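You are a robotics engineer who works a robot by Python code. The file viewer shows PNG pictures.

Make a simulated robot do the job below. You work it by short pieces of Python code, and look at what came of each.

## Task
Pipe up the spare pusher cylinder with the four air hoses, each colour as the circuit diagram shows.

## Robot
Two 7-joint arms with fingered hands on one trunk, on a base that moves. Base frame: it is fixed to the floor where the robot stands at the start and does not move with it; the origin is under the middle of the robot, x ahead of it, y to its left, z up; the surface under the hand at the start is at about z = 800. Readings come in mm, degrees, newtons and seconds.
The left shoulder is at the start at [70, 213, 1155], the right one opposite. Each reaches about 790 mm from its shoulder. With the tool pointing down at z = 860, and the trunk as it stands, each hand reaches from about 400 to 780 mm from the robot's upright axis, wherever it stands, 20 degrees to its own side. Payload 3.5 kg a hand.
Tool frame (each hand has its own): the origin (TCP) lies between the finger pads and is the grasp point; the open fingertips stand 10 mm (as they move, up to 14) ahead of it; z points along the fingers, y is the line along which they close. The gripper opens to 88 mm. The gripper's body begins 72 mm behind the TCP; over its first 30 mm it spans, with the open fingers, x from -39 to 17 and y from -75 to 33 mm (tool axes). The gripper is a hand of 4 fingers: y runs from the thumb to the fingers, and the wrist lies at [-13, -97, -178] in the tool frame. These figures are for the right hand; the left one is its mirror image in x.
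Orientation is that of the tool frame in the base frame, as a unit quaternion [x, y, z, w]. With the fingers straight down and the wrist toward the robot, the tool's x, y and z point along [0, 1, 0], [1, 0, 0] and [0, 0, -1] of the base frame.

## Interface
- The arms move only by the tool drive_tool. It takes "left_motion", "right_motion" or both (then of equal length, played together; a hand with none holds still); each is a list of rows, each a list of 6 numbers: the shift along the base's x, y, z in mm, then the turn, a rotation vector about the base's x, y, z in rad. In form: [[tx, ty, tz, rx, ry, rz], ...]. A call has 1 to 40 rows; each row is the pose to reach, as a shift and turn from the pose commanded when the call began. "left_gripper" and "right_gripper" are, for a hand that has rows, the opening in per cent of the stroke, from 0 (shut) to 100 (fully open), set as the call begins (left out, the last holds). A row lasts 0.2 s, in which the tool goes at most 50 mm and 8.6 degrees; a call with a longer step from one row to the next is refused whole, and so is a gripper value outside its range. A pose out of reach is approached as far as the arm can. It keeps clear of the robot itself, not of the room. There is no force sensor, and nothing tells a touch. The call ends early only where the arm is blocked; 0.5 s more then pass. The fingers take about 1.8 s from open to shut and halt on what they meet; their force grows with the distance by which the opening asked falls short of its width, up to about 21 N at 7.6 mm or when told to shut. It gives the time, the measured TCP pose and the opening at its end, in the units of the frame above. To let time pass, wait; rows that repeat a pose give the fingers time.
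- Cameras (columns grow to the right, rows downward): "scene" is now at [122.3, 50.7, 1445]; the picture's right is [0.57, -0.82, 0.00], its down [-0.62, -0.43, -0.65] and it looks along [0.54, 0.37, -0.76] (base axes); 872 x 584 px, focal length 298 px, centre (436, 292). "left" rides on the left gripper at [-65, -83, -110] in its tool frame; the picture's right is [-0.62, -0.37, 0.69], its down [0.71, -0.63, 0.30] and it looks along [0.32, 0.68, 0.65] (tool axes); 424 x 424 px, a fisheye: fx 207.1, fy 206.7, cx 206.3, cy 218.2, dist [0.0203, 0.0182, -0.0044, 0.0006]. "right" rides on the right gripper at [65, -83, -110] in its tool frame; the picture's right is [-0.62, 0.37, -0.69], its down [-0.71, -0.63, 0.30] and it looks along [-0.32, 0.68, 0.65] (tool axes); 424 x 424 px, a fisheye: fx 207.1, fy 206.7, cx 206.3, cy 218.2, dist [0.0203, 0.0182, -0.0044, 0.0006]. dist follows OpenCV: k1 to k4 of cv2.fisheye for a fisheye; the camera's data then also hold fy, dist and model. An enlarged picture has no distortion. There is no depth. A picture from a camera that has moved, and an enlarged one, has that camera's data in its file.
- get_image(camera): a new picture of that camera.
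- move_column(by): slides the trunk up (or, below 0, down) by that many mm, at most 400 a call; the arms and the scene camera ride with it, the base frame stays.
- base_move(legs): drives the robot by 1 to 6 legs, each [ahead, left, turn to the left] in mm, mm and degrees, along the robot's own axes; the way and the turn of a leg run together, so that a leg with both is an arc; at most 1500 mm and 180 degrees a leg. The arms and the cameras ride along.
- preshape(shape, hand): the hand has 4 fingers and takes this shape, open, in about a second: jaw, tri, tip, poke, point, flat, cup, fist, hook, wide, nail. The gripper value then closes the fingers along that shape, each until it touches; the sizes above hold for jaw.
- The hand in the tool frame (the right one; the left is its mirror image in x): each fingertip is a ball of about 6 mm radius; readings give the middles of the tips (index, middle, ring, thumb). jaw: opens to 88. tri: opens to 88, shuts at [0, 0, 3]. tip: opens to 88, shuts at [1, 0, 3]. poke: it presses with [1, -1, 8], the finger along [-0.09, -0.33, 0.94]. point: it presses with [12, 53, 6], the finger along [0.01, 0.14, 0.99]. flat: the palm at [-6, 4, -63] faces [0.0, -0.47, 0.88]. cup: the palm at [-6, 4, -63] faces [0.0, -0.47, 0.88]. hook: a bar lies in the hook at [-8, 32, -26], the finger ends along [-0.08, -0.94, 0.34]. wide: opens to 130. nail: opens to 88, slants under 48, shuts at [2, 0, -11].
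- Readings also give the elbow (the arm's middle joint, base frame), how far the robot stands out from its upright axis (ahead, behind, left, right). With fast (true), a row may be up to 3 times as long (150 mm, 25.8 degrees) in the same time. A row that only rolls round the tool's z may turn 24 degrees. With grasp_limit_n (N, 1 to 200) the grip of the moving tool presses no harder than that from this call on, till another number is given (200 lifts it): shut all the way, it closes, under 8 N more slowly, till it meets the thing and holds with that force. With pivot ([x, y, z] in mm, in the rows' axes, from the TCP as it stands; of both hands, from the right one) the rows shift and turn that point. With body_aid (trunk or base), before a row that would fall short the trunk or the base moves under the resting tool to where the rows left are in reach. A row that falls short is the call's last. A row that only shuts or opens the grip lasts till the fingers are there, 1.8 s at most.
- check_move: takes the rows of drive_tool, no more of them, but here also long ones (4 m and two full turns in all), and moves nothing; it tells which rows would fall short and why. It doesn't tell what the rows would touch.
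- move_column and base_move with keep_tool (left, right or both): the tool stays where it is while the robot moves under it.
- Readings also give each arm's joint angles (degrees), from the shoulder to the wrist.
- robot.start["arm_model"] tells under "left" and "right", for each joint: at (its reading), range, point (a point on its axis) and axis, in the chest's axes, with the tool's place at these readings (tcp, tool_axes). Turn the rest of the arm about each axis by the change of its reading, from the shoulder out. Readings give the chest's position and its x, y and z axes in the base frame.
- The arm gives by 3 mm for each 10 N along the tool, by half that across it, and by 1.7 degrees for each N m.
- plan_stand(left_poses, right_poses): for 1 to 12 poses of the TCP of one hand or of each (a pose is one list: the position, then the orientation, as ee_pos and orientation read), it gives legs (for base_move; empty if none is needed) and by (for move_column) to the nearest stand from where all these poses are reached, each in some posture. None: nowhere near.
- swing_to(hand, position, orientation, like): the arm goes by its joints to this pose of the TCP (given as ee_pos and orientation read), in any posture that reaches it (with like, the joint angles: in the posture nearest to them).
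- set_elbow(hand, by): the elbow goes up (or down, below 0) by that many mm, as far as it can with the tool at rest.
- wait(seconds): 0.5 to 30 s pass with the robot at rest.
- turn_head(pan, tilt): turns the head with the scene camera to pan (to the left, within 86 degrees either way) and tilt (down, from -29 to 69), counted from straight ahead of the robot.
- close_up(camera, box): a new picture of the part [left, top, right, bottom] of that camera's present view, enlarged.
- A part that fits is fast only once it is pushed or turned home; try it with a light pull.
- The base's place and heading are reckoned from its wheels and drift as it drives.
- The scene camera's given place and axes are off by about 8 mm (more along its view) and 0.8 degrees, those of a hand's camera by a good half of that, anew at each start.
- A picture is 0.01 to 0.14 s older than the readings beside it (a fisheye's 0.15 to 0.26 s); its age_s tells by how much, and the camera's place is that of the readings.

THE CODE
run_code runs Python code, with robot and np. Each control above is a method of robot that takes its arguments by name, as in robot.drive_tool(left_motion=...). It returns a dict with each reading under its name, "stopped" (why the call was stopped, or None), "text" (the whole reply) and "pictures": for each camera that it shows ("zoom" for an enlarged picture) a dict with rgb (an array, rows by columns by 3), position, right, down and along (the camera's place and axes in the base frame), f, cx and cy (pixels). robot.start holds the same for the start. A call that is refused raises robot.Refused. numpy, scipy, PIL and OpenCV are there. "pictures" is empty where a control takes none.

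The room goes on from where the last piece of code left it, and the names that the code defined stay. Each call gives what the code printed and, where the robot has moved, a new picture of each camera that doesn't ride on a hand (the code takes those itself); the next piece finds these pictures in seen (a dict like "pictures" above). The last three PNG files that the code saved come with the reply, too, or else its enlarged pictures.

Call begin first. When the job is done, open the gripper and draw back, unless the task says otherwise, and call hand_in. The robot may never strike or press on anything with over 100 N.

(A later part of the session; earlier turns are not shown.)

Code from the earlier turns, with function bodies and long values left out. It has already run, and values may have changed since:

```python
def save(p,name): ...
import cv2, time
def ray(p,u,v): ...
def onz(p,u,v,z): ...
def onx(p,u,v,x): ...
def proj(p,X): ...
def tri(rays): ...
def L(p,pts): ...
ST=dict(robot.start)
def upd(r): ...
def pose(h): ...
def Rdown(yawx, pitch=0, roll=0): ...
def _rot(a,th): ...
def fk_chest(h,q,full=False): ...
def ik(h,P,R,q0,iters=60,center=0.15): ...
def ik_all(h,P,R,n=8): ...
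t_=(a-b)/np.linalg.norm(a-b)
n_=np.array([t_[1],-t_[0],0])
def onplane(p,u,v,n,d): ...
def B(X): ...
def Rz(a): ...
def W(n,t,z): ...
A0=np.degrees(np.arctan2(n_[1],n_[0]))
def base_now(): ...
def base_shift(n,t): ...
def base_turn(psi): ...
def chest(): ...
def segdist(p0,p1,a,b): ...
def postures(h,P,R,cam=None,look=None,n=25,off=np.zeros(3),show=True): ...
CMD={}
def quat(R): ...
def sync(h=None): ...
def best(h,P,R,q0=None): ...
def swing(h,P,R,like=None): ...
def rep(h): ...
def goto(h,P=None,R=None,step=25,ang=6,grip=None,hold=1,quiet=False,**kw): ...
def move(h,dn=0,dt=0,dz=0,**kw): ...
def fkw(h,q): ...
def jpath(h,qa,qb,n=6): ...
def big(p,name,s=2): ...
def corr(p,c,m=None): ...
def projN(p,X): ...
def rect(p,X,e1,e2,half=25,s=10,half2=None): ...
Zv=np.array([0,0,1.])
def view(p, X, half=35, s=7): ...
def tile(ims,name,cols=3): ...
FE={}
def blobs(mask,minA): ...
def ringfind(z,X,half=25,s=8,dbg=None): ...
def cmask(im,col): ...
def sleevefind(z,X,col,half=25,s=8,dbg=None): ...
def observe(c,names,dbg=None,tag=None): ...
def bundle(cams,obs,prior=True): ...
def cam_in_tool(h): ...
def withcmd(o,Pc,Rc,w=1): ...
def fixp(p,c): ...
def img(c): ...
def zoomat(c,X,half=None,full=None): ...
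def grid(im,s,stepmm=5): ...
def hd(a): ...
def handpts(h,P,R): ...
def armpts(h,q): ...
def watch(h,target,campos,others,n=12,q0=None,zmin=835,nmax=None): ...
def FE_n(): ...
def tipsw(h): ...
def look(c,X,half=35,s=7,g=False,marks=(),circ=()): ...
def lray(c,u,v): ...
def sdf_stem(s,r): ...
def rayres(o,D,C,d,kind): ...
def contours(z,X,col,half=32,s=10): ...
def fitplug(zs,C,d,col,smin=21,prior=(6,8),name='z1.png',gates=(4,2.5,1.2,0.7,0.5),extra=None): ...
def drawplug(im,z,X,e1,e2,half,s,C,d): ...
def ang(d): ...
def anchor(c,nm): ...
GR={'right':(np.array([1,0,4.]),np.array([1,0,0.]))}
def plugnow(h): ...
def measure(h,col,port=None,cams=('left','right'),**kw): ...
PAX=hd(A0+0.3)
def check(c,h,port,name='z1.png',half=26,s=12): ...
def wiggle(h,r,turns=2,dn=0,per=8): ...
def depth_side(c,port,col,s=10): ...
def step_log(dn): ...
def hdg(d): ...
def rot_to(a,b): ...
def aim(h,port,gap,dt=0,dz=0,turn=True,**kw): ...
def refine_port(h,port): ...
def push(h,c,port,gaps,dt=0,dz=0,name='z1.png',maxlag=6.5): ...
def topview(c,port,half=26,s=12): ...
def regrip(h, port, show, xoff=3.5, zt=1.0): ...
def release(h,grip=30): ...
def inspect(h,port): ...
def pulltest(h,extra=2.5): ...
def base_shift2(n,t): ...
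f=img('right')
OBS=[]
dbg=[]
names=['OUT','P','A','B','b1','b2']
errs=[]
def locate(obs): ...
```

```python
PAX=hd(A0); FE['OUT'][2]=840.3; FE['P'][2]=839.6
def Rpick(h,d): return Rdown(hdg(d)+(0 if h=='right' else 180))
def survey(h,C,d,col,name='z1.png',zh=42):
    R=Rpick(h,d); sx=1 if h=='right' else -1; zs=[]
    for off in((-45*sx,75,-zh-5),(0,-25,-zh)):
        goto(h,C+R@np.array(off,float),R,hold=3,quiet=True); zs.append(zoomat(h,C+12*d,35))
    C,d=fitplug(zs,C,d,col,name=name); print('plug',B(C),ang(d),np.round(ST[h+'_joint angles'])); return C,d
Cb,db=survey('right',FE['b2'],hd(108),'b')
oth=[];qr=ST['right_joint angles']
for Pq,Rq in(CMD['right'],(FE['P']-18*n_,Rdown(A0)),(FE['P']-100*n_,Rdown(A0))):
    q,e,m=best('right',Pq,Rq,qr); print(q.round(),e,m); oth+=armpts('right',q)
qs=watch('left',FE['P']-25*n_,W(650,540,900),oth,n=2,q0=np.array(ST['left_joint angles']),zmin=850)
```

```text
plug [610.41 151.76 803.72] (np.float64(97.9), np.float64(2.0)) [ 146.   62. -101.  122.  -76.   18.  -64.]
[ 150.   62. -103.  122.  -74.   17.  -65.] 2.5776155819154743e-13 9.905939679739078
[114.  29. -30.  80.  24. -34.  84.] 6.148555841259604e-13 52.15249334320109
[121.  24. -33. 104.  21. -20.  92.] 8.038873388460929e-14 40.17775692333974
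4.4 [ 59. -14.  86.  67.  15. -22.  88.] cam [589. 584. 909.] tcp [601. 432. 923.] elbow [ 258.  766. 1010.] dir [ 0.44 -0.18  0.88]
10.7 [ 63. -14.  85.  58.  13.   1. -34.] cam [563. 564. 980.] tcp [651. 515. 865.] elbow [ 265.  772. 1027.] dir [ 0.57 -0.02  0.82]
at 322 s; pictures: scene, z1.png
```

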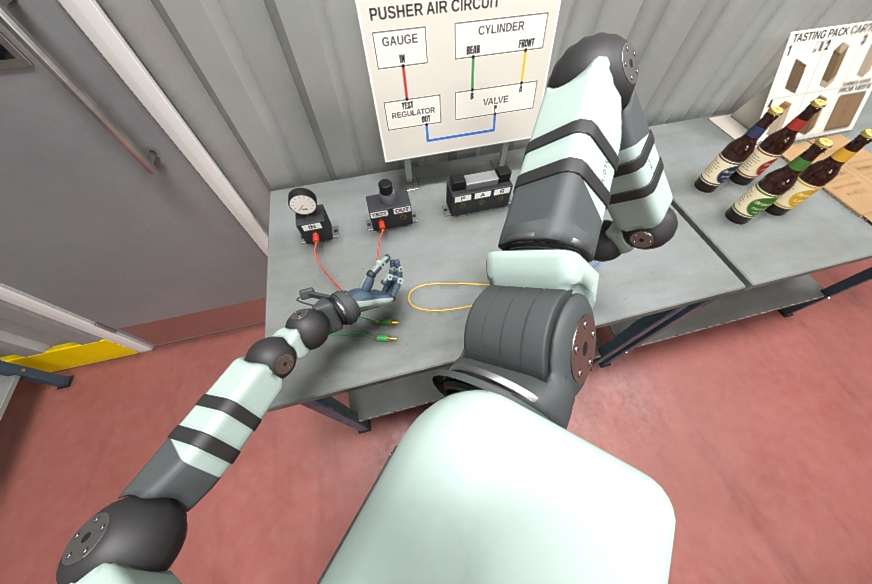

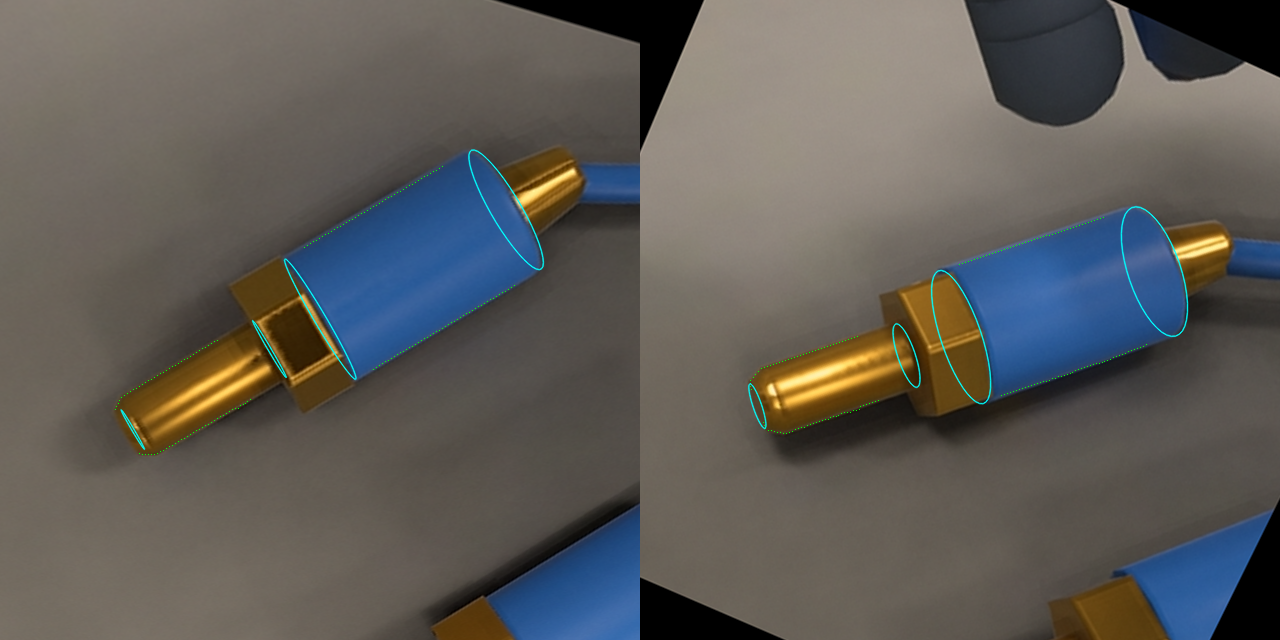

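```python
PL,RL,_=fkw('left',qs[0]); goto('left',PL,RL,step=20,hold=3)
def flatfit(h,C,d,col,z0,name='z1.png'):
    z=zoomat(h,C+12*d,35); o=z['position']; C=o+(C-o)*(z0-o[2])/(C[2]-o[2]); d=hd(hdg(d))
    return fitplug([z],C,d,col,name=name,extra=lambda C,d:np.array([(C[2]-z0)*100,d[2]*3000]))
def touchdown(h,C,d,col,xoff=2.0,z0=814.,zmin=804):
    sx=1 if h=='right' else -1; R=Rpick(h,d); P=C-xoff*d
    goto(h,np.r_[P[:2],z0+12],R,step=12,hold=0,quiet=True); goto(h,np.r_[P[:2],z0],step=6,hold=3,quiet=True)
    X=C+22*d; f=img(h); u,v=proj(f,X); box=[float(u-36),float(v-36),float(u+36),float(v+36)]
    def cen():
        z=robot.close_up(camera=h,box=box)['pictures']['zoom']; hsv=cv2.cvtColor(cv2.GaussianBlur(z['rgb'],(0,0),1),cv2.COLOR_RGB2HSV).astype(int)
        return z,cv2.cvtColor(z['rgb'],cv2.COLOR_RGB2GRAY).astype(np.float32)
    z,g0=cen(); zz=dict(z); zz['raw']=f['raw']; zz=corr(zz,h); uv=proj(zz,X); e=proj(zz,X+Zv)-uv
    u0,v0=int(uv[0]),int(uv[1]); T=g0[v0-55:v0+55,u0-55:u0+55]; last=0; zc=z0
    while zc>zmin:
        zc-=1.25; goto(h,np.r_[P[:2],zc],hold=2,quiet=True); _,g=cen()
        m=cv2.matchTemplate(g,T,cv2.TM_CCOEFF_NORMED); m=cv2.resize(m,None,fx=4,fy=4,interpolation=cv2.INTER_CUBIC); _,mx,_,loc=cv2.minMaxLoc(m)
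        s=(np.array(loc)+.5)/4-.5-[u0-55,v0-55]; dn=s@e/(e@e)
        print('z %.1f sunk %.2f step %.2f read %.1f'%(zc,dn,dn-last,pose(h)[0][2]-zc),round(mx,2))
        if (z0-zc)-dn>1.0 and dn-last<0.7: break
        last=dn
    return zc,dn
Cb,db=flatfit('right',Cb,db,'b',807.5); print(B(Cb),ang(db))
zc,dn=touchdown('right',Cb,db,'b')
```

```text
left at [599.7 431.1 922. ] err [-1.2 -1.2 -0.7] [-0.1 -0.  -0. ] open 6.1 q [ 62. -14.  80.  67.   9. -22.  93.]
[608.44 152.36 807.5 ] (np.float64(96.6), np.float64(0.0))
z 812.8 sunk 0.59 step 0.59 read -0.2 1.0
z 811.5 sunk 2.32 step 1.73 read 0.3 1.0
z 810.2 sunk 3.78 step 1.46 read -0.1 1.0
z 809.0 sunk 4.02 step 0.24 read 0.6 0.99
z 807.8 sunk 4.10 step 0.08 read 2.5 0.99
at 329 s; pictures: scene, z1.png
```

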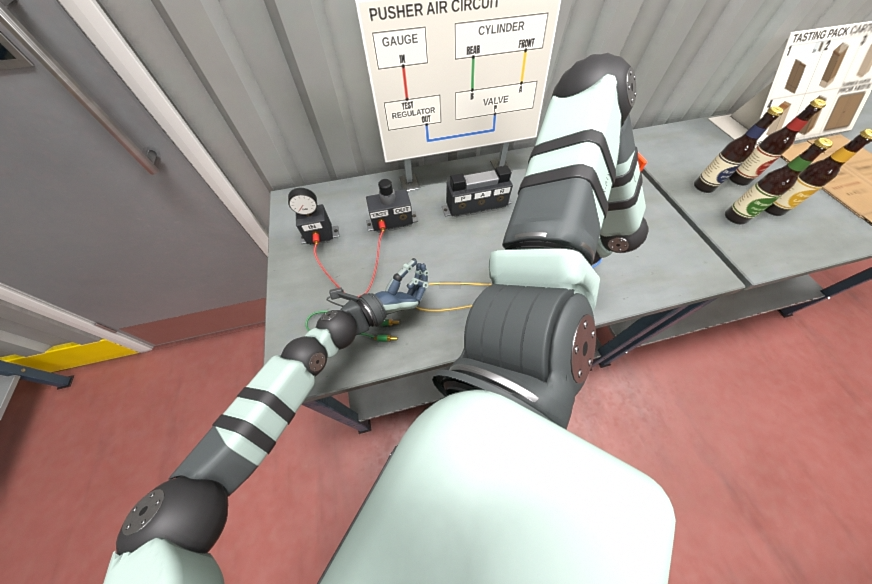

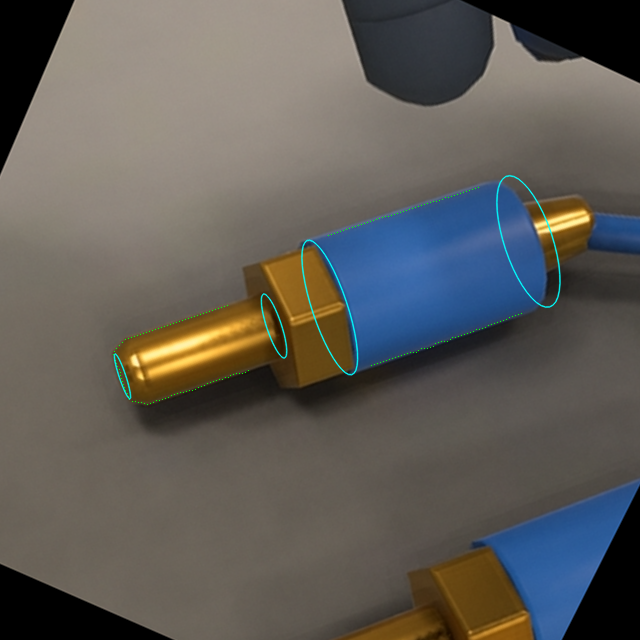

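```python
def grab(h,zt,col,lift=32):
    P=CMD[h][0].copy(); P[2]=zt+0.8; goto(h,P,hold=1,quiet=True); P[2]=zt+0.3; goto(h,P,hold=0,quiet=True)
    X=P+10*CMD[h][1][:,0]*(1 if h=='right' else -1); a=look(h,X,32,8)
    goto(h,grip=0,hold=8,quiet=True); print(ST[h+'_fingertips'])
    move(h,dz=lift,step=6,hold=3); print(ST[h+'_fingertips'])
    sx=1 if h=='right' else -1; GR[h]=(np.array([2.*sx,-1,3.]),np.array([sx*1.,0,0]))
    tile([a,look(h,X+[0,0,lift],32,8)],'z0.png')
grab('right',810.0,'b')
P0,R0=CMD['right']; Pt=FE['P']-105*PAX+[0,0,12]; w=cv2.Rodrigues(Rdown(A0)@R0.T)[0].ravel()
print(robot.check_move(right_motion=[[float(x) for x in np.r_[Pt-P0,w]]])['text'])
```

```text
[[7.0, 10.6, 3.2], [-6.9, 10.4, 2.8], [-21.0, -3.5, -55.4], [0.1, -11.4, 2.4]]
right at [609.4 149.7 842.4] err [ 0.7 -0.7  0.1] [-0.1 -0.1 -0.1] open 8.7 q [145.  60. -95. 119. -70.  20. -58.]
[[7.0, 10.6, 3.2], [-6.9, 10.4, 2.8], [-21.0, -3.5, -55.4], [0.1, -11.4, 2.4]]
every row is in reach
right fingertips at the last pose, as now bent (base frame): [[669.0, 370.0, 848.0], [655.0, 368.0, 848.0], [639.0, 380.0, 906.0], [658.0, 390.0, 849.0]]
at 335 s; pictures: scene, z0.png
```

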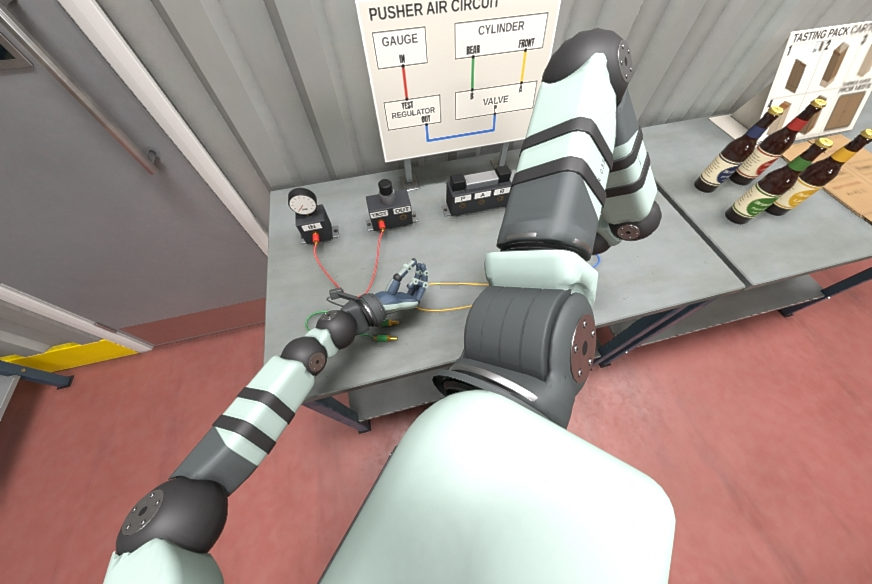

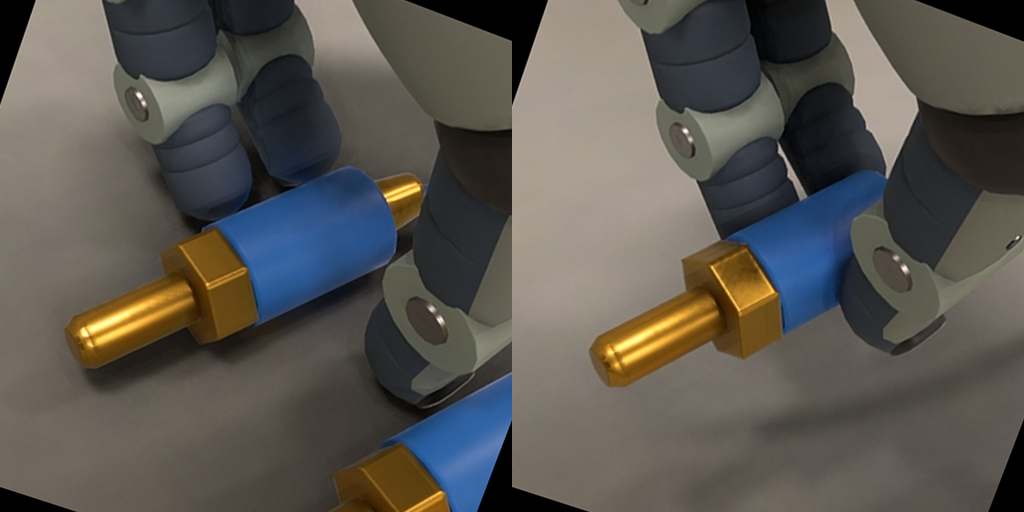

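```python
def lineup(h,c,port,col):
    aim(h,port,70,hold=3,quiet=True); refine_port(h,port)
    anchor(c,port); measure(h,col,port,cams=(c,h),name=None)
    aim(h,port,24,step=12,hold=3,quiet=True)
    anchor(c,port); measure(h,col,port,cams=(c,h),name='z0.png')
    aim(h,port,3,step=6,hold=3); check(c,h,port)
goto('right',Pt,Rdown(A0),step=15,ang=5,hold=0)
lineup('right','left','P','b')
```

```text
right at [716.3 258.2 849.7] err [ 0.7 -0.4 -1.9] [-0.1  0.2 -0.2] open 8.7 q [126.  27. -31. 105.  27. -19.  88.]
port [820.61 258.58 839.6 ] -> [819.41 257.63 839.6 ]
anchor left P [0.   3.9  1.35]
in hand [ 2.49 -1.11  2.34] [ 1.   -0.06  0.02] dir (np.float64(3.3), np.float64(-1.0)) tip-port [-68.37   2.98   0.07]
anchor left P [ 0.    0.01 -0.1 ]
in hand [ 2.64 -0.79  2.7 ] [ 1.   -0.06  0.01] dir (np.float64(0.3), np.float64(0.4)) tip-port [-23.87  -0.16  -0.13]
right at [779.8 256.3 841.4] err [-0.7 -0.7 -0.9] [-0.3  0.  -0.5] open 8.7 q [117.  30. -29.  85.  27. -32.  86.]
at 344 s; pictures: scene, z0.png, z1.png
```

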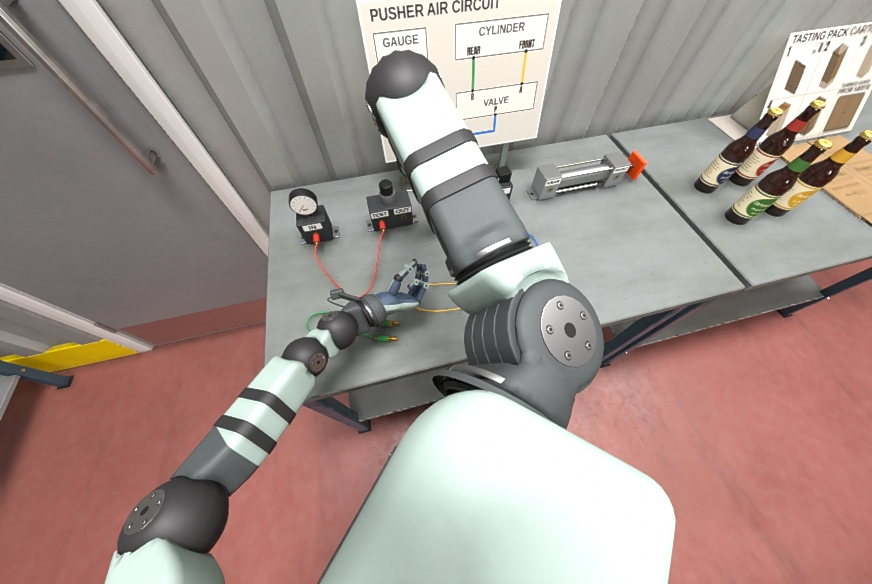

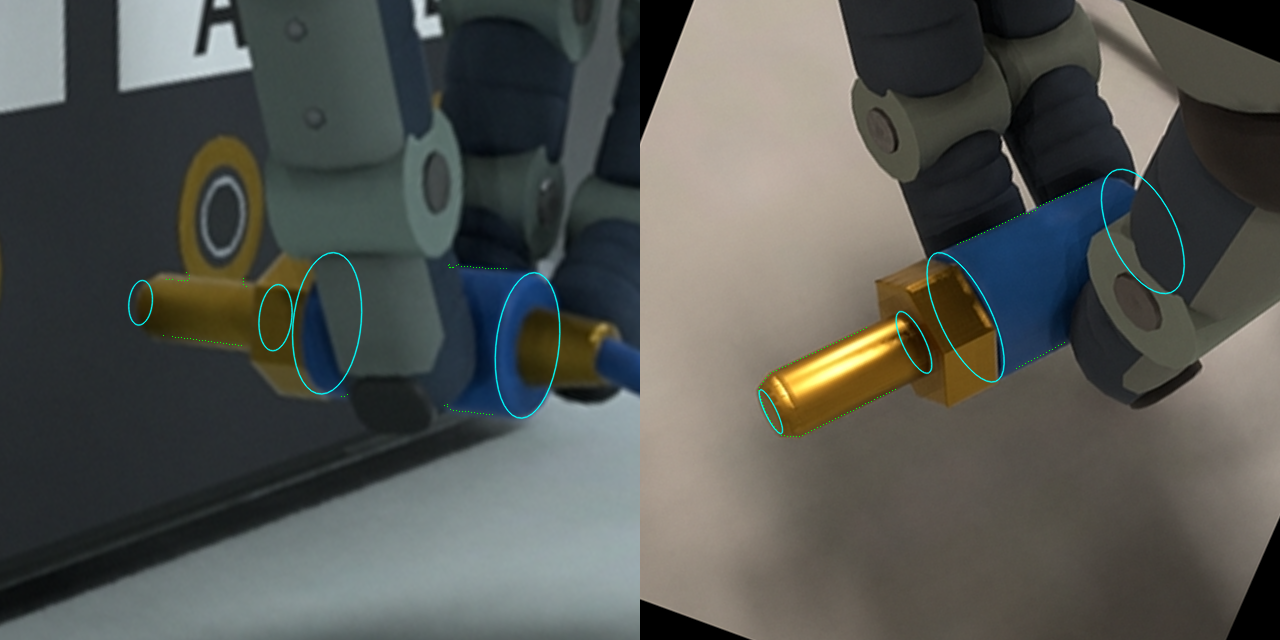

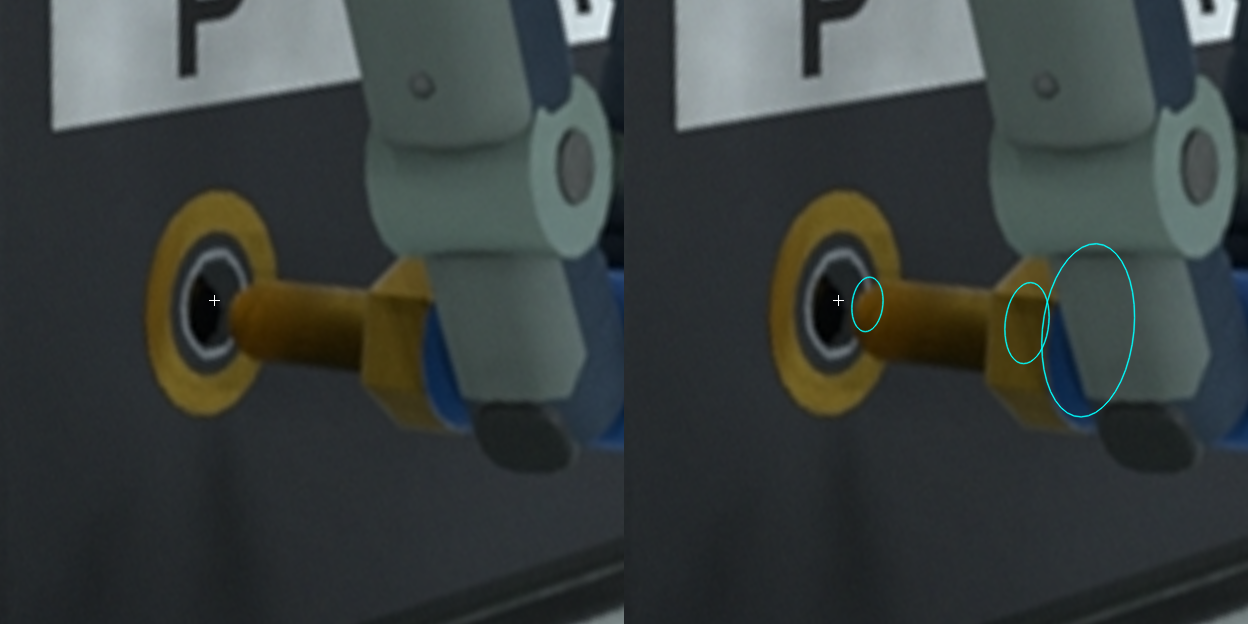

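```python
def seat(h,c,port,dz=0,dt=0,steps=(4,4,4,3,3,2,2),r=1.5,maxlag=6):
    aim(h,port,1.5,dt=dt,dz=dz,turn=False,hold=1,quiet=True)
    aim(h,port,-4,dt=dt,dz=dz,turn=False,step=1.5,hold=2)
    ims=[look(c,FE[port]-14*PAX,22,9)]
    if B(pose(h)[0]-CMD[h][0])[0]>-3.3:
        sx=1 if h=='right' else -1
        move(h,dz=0.5,dt=0.6*sx,hold=0,quiet=True)
        for dn in steps:
            wiggle(h,r,dn=dn,turns=1); ims.append(look(c,FE[port]-14*PAX,22,9))
            e=B(pose(h)[0]-CMD[h][0])
            if e[0]<-maxlag or abs(e[2])>3.5: break
    print(ST[h+'_fingertips']); tile(ims,'z1.png',4)
seat('right','left','P',dz=1.0)
```

```text
right at [786.7 257.  842.9] err [-0.8 -0.  -0.4] [-0.3  0.  -0.3] open 8.7 q [116.  30. -29.  83.  27. -33.  86.]
right at [791.3 257.5 842.7] err [-0.2 -0.1 -1.1] [-0.3  0.3 -0.3] open 8.5 q [115.  30. -29.  82.  27. -34.  86.]
right at [794.8 257.1 843.7] err [-0.7 -0.5 -0.1] [-0.3  0.1 -0.5] open 8.4 q [115.  30. -29.  81.  27. -35.  85.]
right at [795.2 257.3 843.7] err [-4.3 -0.3 -0.1] [-0.4  0.4 -0.6] open 8.5 q [114.  30. -29.  79.  27. -36.  85.]
right at [799.7 258.3 842.8] err [-2.8  0.7 -1. ] [-0.2  0.3 -0.5] open 9.0 q [114.  31. -29.  78.  27. -36.  85.]
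right at [799.9 256.5 843.6] err [-5.6 -1.1 -0.2] [-0.3  0.5 -0.3] open 8.1 q [113.  31. -29.  77.  27. -37.  84.]
right at [803.9 257.1 842.9] err [-3.6 -0.5 -0.9] [-0.2  0.4 -0.2] open 8.5 q [113.  31. -28.  77.  27. -37.  84.]
right at [803.2 258.2 842.2] err [-6.3  0.6 -1.6] [-0.3  0.6 -0.2] open 8.3 q [112.  31. -28.  76.  27. -38.  84.]
[[7.0, 7.7, 3.5], [-9.2, 9.1, 2.5], [-21.0, -3.5, -55.4], [-0.5, -11.3, 2.4]]
at 363 s; pictures: scene, z1.png
```

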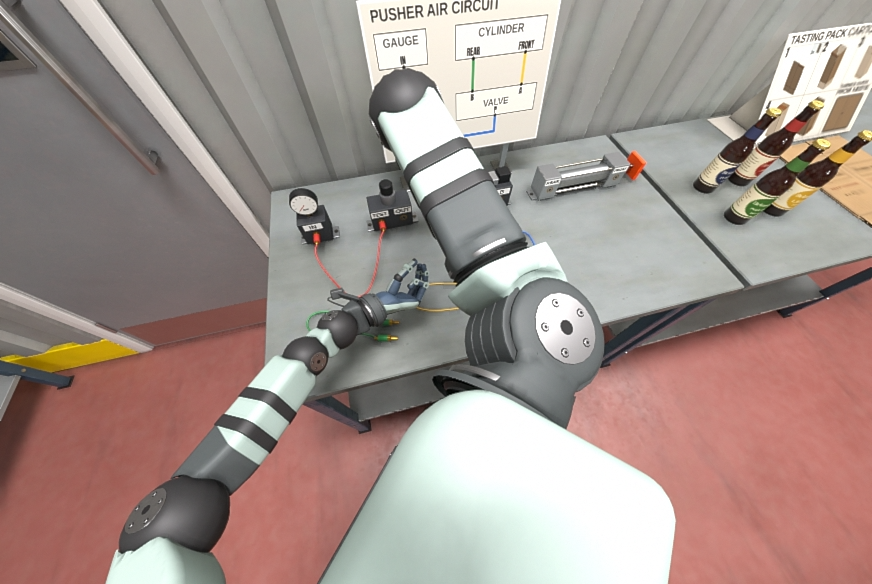

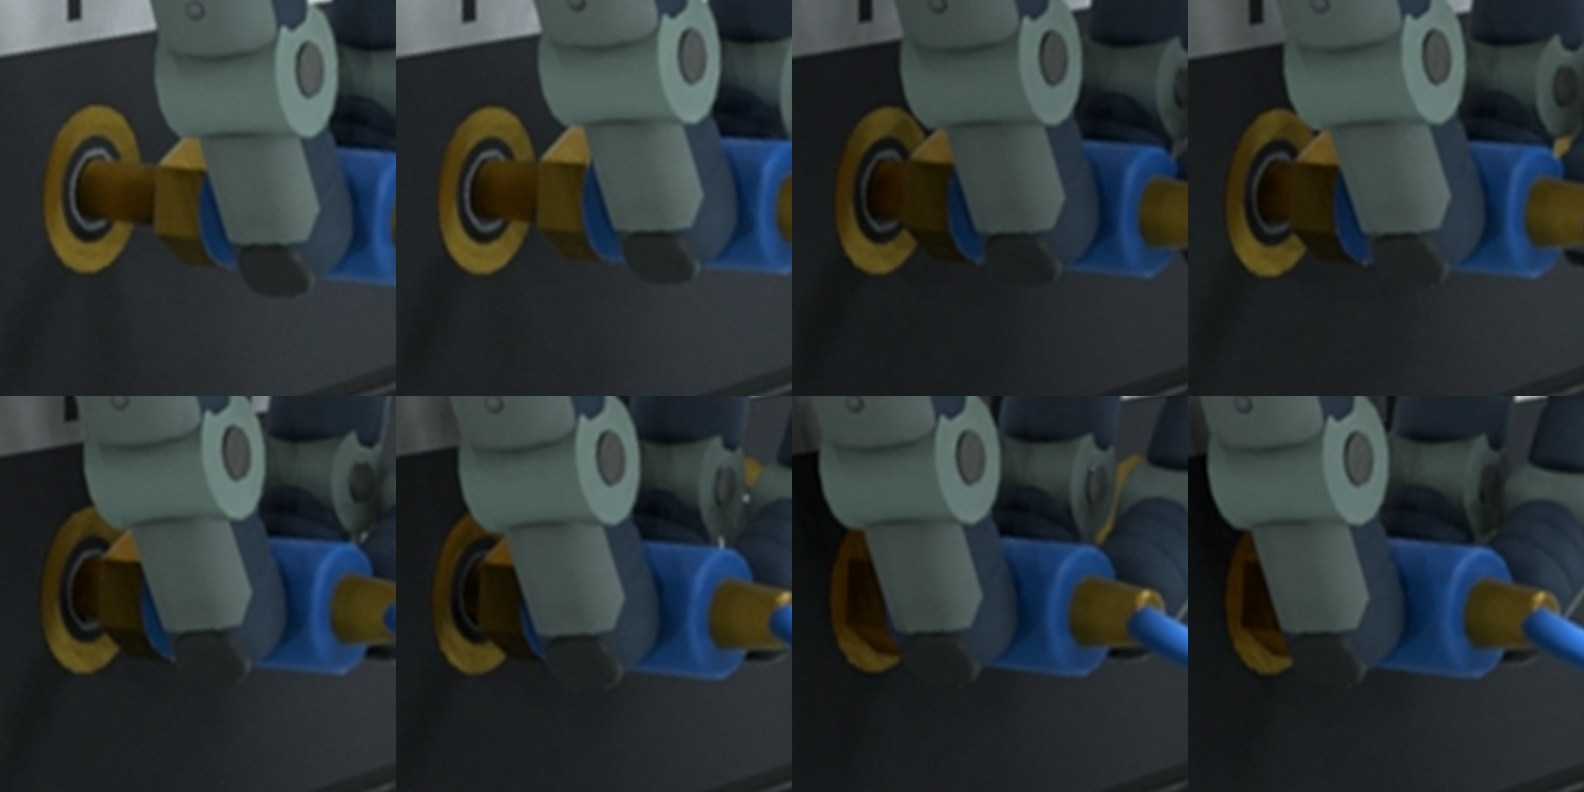

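```python
pulltest('right',2)
release('right'); tile([inspect('right','P'),look('left',FE['P']-14*PAX,22,8)],'z0.png')
goto('right',W(670,200,900),Rdown(70),hold=3); f=img('right'); big(f,'z1.png')
```

```text
right at [802.  257.7 843.1] err [ 1.8  0.1 -0.7] [-0.2  0.   0. ] open 8.4 q [114.  31. -28.  79.  27. -35.  85.]
right at [671.5 198.9 900.1] err [ 1.5 -1.1  0.1] [-0.3  0.1 -0.4] open 27.9 q [151.  32. -68. 131. -11.  28.   8.]
at 373 s; pictures: scene, z0.png, z1.png
```

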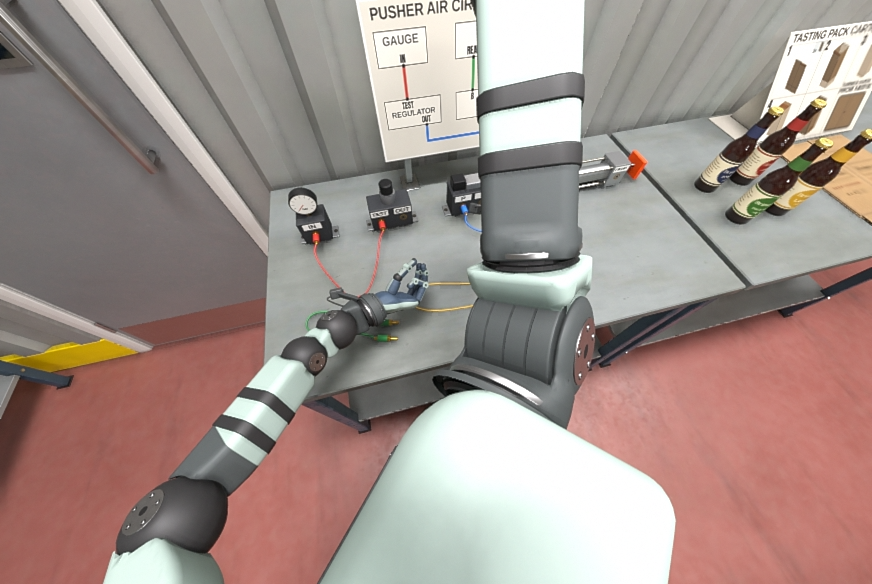

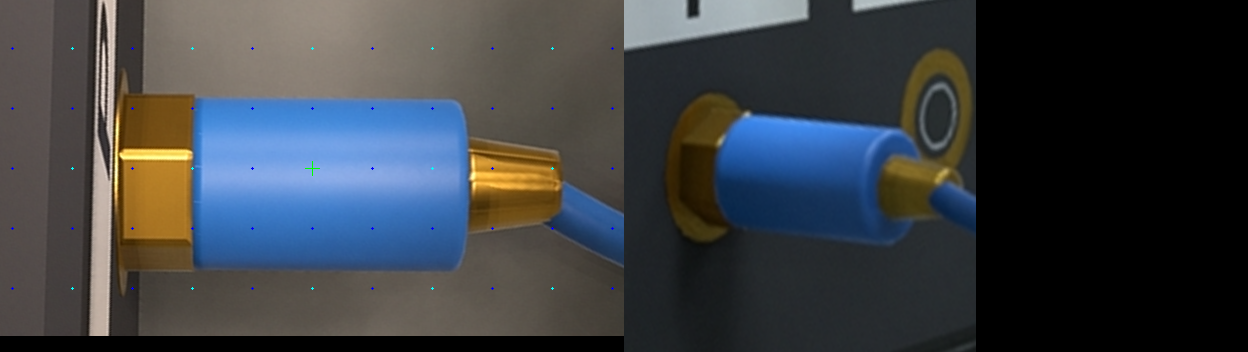

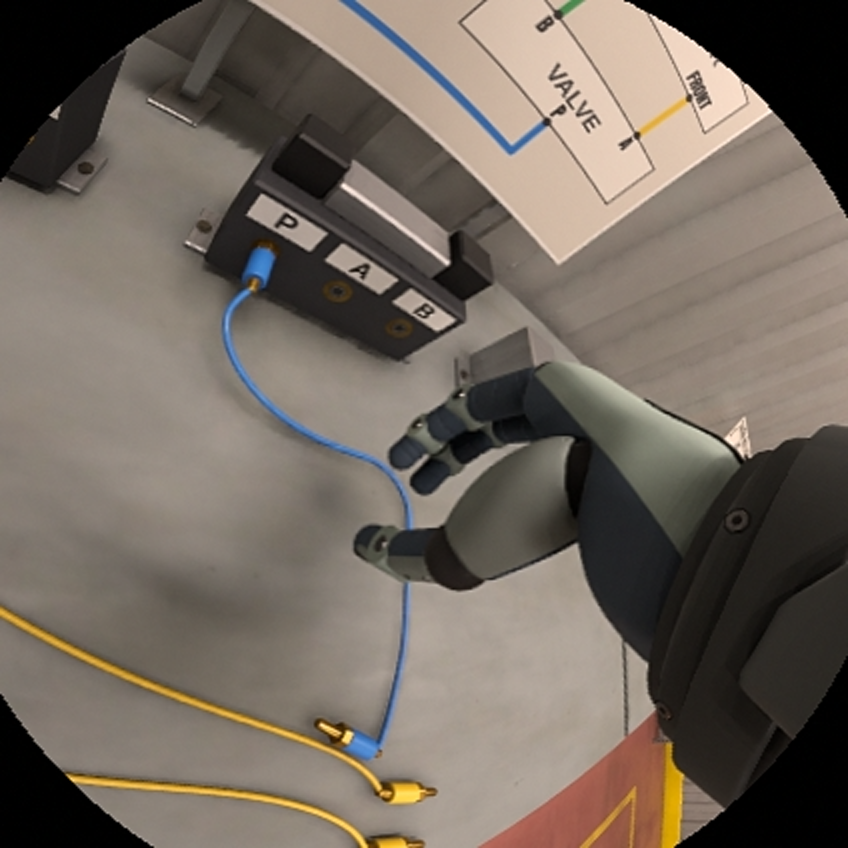

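```python
C=onz(f,363/2,746/2,808); T=onz(f,317/2,722/2,808); print(B(C),ang((T-C)/np.linalg.norm(T-C)))
d=hd(hdg(T-C))
q,e,m=best('right',C+[0,0,45],Rpick('right',d),ST['right_joint angles']); print(q.round(),e,m)
def topmap(c,X,half=60,s=5,half2=None):
    z=zoomat(c,X,max(half,half2 or 0)*1.1); return grid(rect(z,X,-t_,-n_,half,s,half2),s,10)
tile([topmap('right',C,60,6),look('left',C,45,8)],'z0.png')
```

```text
[545.82 143.67 808.  ] (np.float64(59.1), np.float64(0.0))
[142.  57. -95. 139. -65.  42. -37.] 1.8474111129762605e-13 4.841693767696199
at 373 s; pictures: z0.png
```

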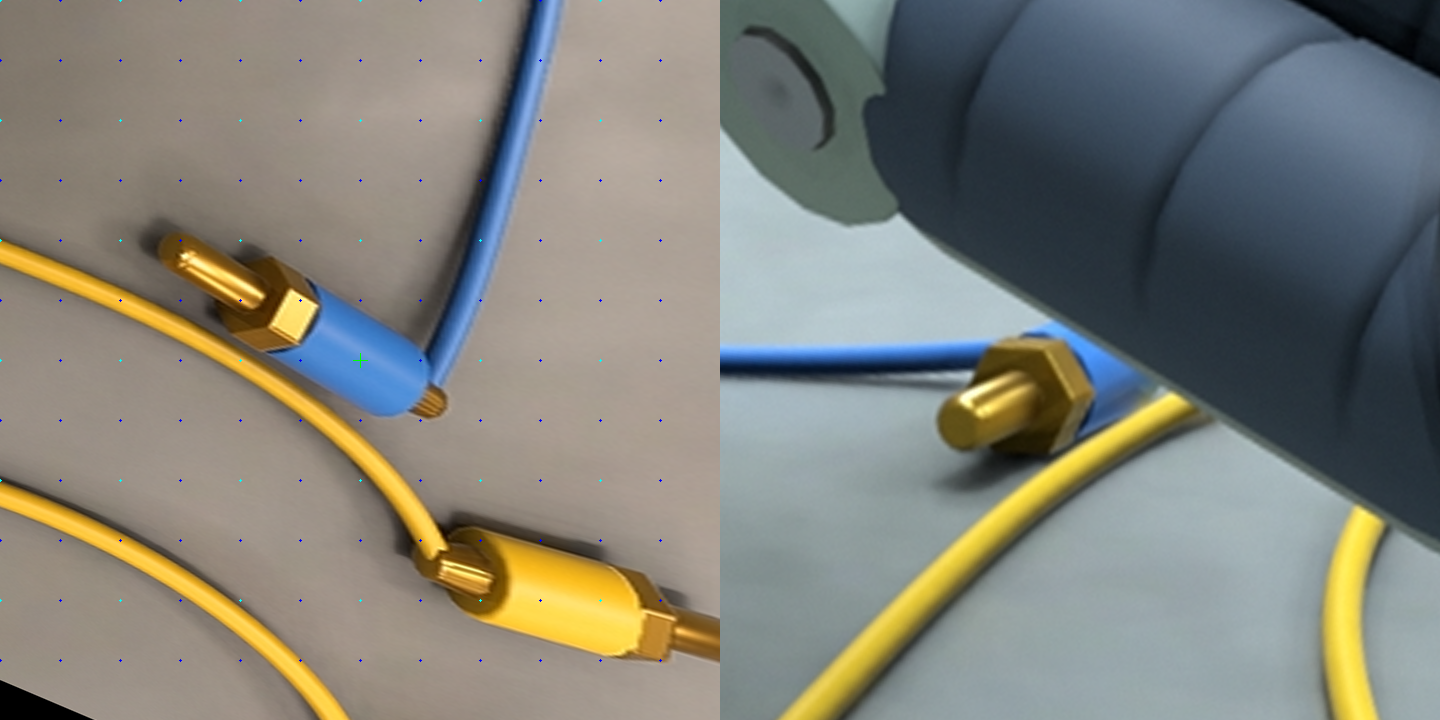

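```python
R=Rpick('right',d)
goto('right',C+R@np.array([0,-15,-35.]),R,step=20,hold=3,grip=30)
Cb,db=flatfit('right',C,d,'b',807.5); print(B(Cb),ang(db))
tile([topmap('right',Cb,45,7)],'z0.png')
```

```text
right at [533.3 150.9 844.5] err [ 0.3 -0.5  1.5] [-0.4  0.2  0. ] open 27.9 q [150.  61. -99. 140. -65.  45. -44.]
[546.63 146.14 807.5 ] (np.float64(58.3), np.float64(0.0))
at 376 s; pictures: scene, z1.png, z0.png
```

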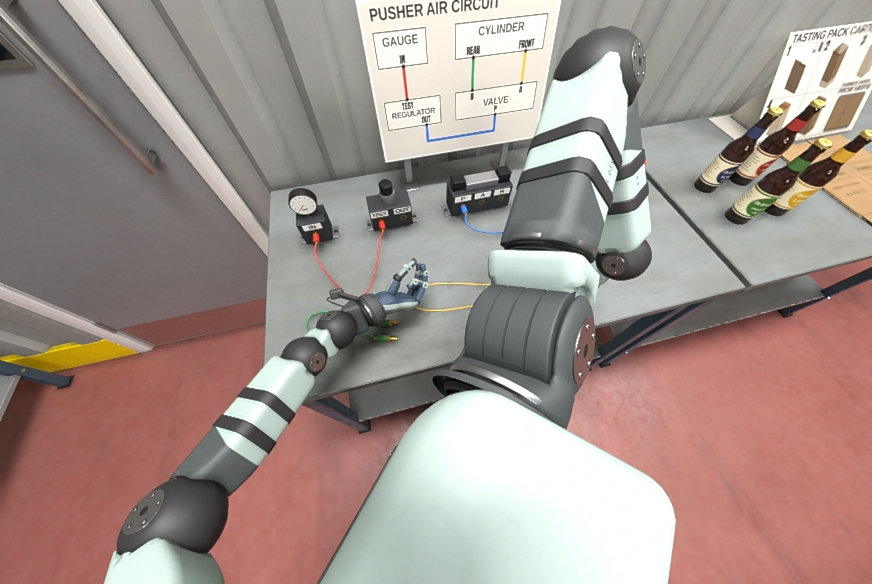

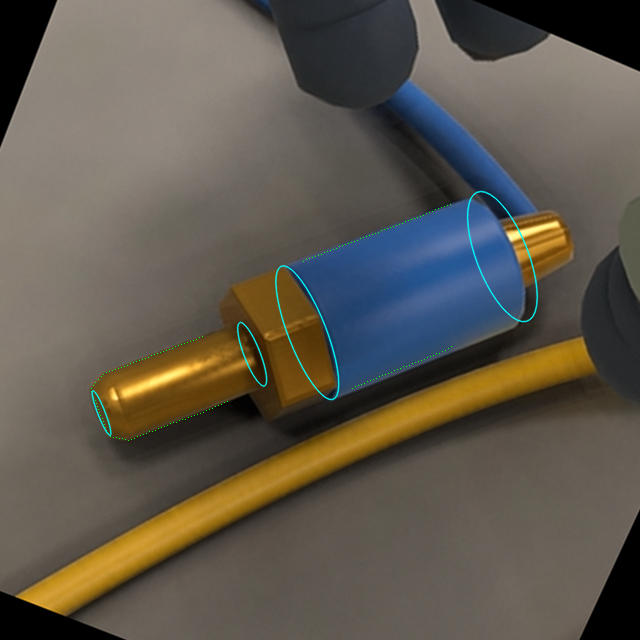

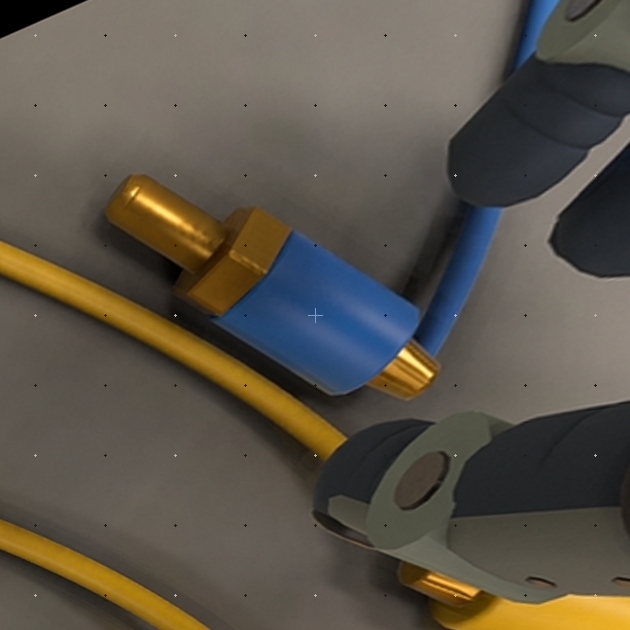

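```python
R=Rpick('right',db); P=Cb+0.5*db
goto('right',np.r_[P[:2],828],R,step=12,hold=0,grip=24,quiet=True)
goto('right',np.r_[P[:2],815.3],step=5,hold=3)
a=look('right',Cb+8*db,32,8)
goto('right',grip=0,hold=9,grasp_limit_n=6); print(ST['right_fingertips'])
b=look('right',Cb+8*db,32,8)
move('right',dz=14,step=4,hold=2)
tile([a,b,look('right',Cb+8*db+[0,0,14],32,8)],'z0.png')
```

```text
right at [547.2 145.9 816.2] err [ 0.4 -0.7  0.9] [-0.3 -0.2 -0.1] open 20.2 q [149.  64. -91. 135. -55.  48. -35.]
right at [546.6 146.9 816. ] err [-0.3  0.3  0.7] [-0.4 -0.3  0.1] open 6.1 q [149.  64. -91. 135. -55.  48. -35.]
[[6.6, 8.5, 4.2], [-7.8, 9.4, 3.3], [-20.9, -4.4, -53.0], [-0.1, -10.1, 2.1]]
right at [547.6 145.9 830. ] err [ 0.7 -0.6  0.7] [-0.3 -0.2  0.1] open 0.0 q [148.  61. -93. 137. -57.  47. -35.]
at 382 s; pictures: scene, z0.png
```

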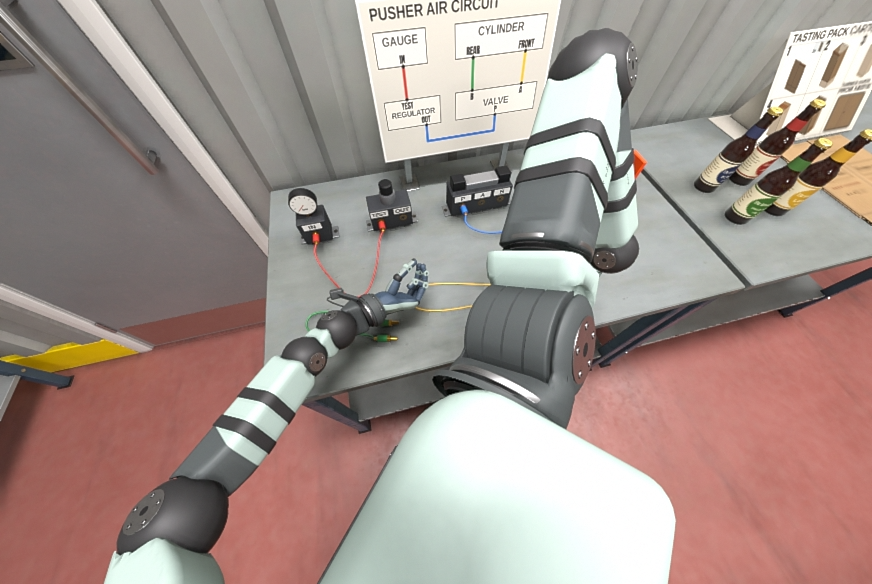

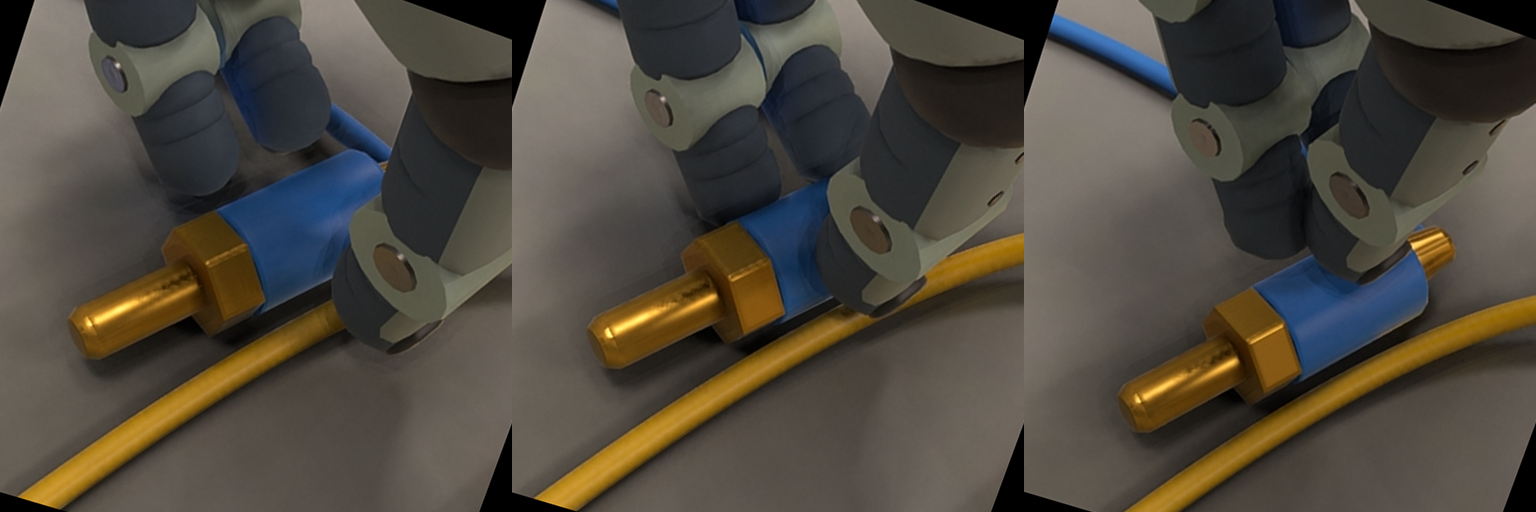

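```python
goto('right',grip=20,hold=4,grasp_limit_n=200)
goto('right',np.r_[P[:2],815.3],step=5,hold=1)
goto('right',CMD['right'][0]+R[:,1]*16+R[:,0]*2,step=3,hold=3)
X=CMD['right'][0]+8*db-[0,0,7]
a=look('right',X,36,8); tile([a],'z0.png'); print(ST['right_fingertips'])
```

```text
right at [547.7 145.9 829.9] err [ 0.8 -0.7  0.6] [-0.3 -0.2  0.1] open 15.9 q [148.  61. -93. 137. -57.  47. -35.]
right at [548.  145.8 815.8] err [ 1.1 -0.7  0.5] [-0.3 -0.2  0.2] open 15.9 q [148.  64. -91. 135. -55.  48. -35.]
right at [562.9 138.7 815.5] err [ 1.4 -1.1  0.2] [-0.3 -0.2  0.2] open 15.9 q [148.  61. -88. 132. -48.  47. -28.]
[[8.0, 14.2, 3.8], [-6.8, 13.8, 2.9], [-21.3, -5.6, -46.5], [-0.1, -14.8, 2.6]]
at 387 s; pictures: scene, z0.png
```

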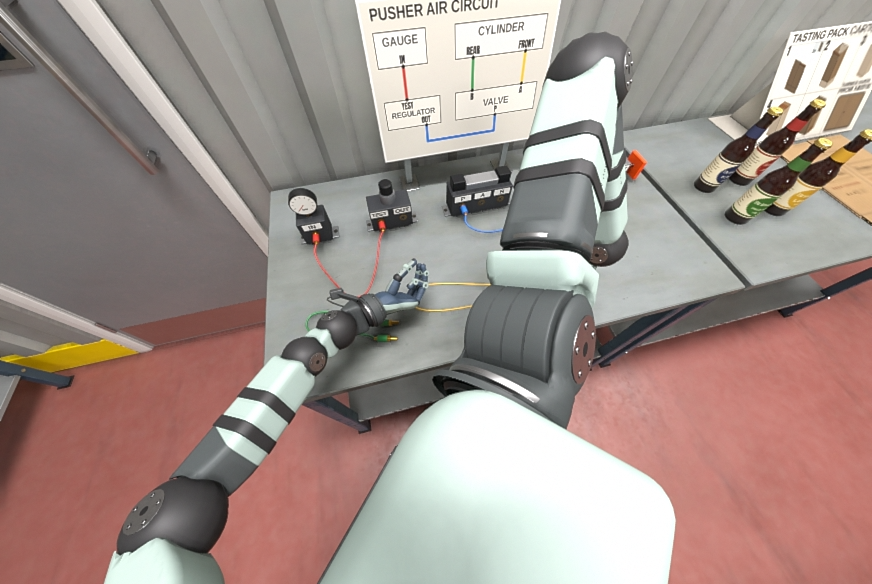

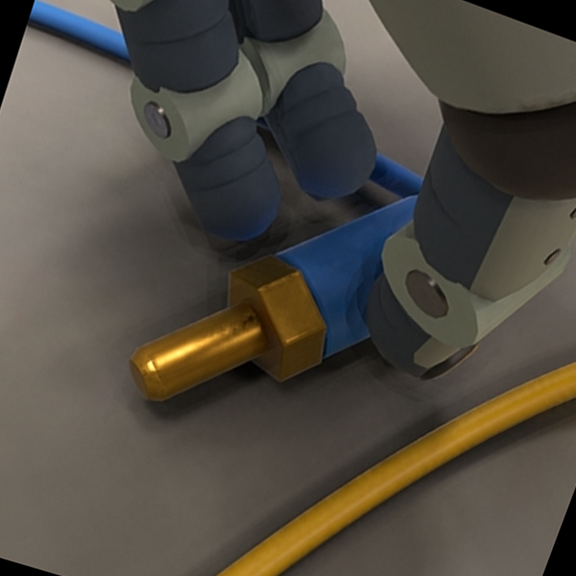

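```python
goto('right',CMD['right'][0]-R[:,1]*3,hold=3,grip=25,quiet=True)
Cb,db=flatfit('right',np.r_[CMD['right'][0][:2],807.5]-2*db,db,'b',807.5); print(B(Cb),ang(db),CMD['right'][1].T@(Cb-CMD['right'][0]))
```

```text
[557.43 139.19 807.5 ] (np.float64(56.7), np.float64(0.0)) [-2.74 -0.16  7.8 ]
at 388 s; pictures: scene, z1.png
```

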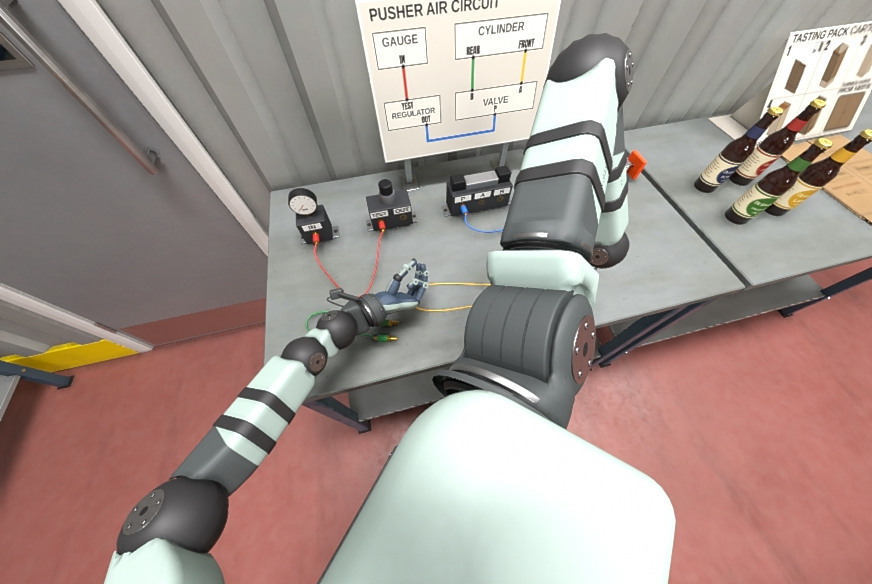

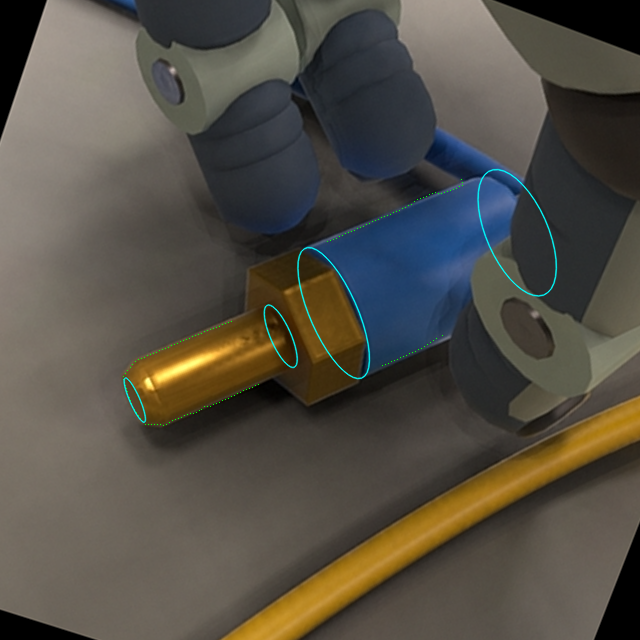

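```python
Xc=Cb+12*db; _=look('right',Xc,32,10); R=Rpick('right',db)
for u,v in((505,182),(440,148),(300,95),(100,5)):
    o,dd=lray('right',u,v); X=o+dd*(805.5-o[2])/dd[2]; print('blue',R.T@(X-Cb))
for u,v in((600,430),(450,520),(300,605)):
    o,dd=lray('right',u,v); X=o+dd*(804-o[2])/dd[2]; print('yel',R.T@(X-Cb))
```

```text
blue [-16.59   8.56   2.  ]
blue [-13.42  16.75   2.  ]
blue [-4.34 32.47  2.  ]
blue [ 8.52 59.35  2.  ]
yel [ -5.84 -23.33   3.5 ]
yel [ 12.49 -24.68   3.5 ]
yel [ 29.   -25.49   3.5 ]
at 388 s; pictures: 753_zoom.png
```

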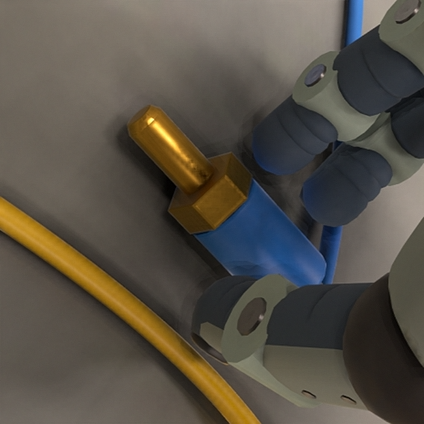

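```python
P=Cb-0.3*db
goto('right',np.r_[P[:2],815.3],R,hold=3,grip=20,quiet=True)
goto('right',np.r_[P[:2],809.5],step=2,hold=2)
grab('right',809.8,'b')
```

```text
right at [557.7 138.9 810.1] err [0.4 0.  0.6] [-0.3 -0.2 -0.2] open 18.1 q [147.  62. -87. 132. -46.  48. -25.]
[[5.8, 10.1, 2.3], [-5.6, 9.1, 3.0], [-20.9, -4.3, -55.0], [0.7, -11.6, 1.9]]
right at [558.8 138.7 842. ] err [ 1.5 -0.3 -0.1] [-0.3 -0.2 -0.2] open 7.9 q [147.  56. -92. 136. -51.  44. -26.]
[[5.8, 10.1, 2.3], [-5.6, 9.1, 3.0], [-20.9, -4.3, -55.0], [0.7, -11.6, 1.9]]
at 395 s; pictures: scene, z0.png
```

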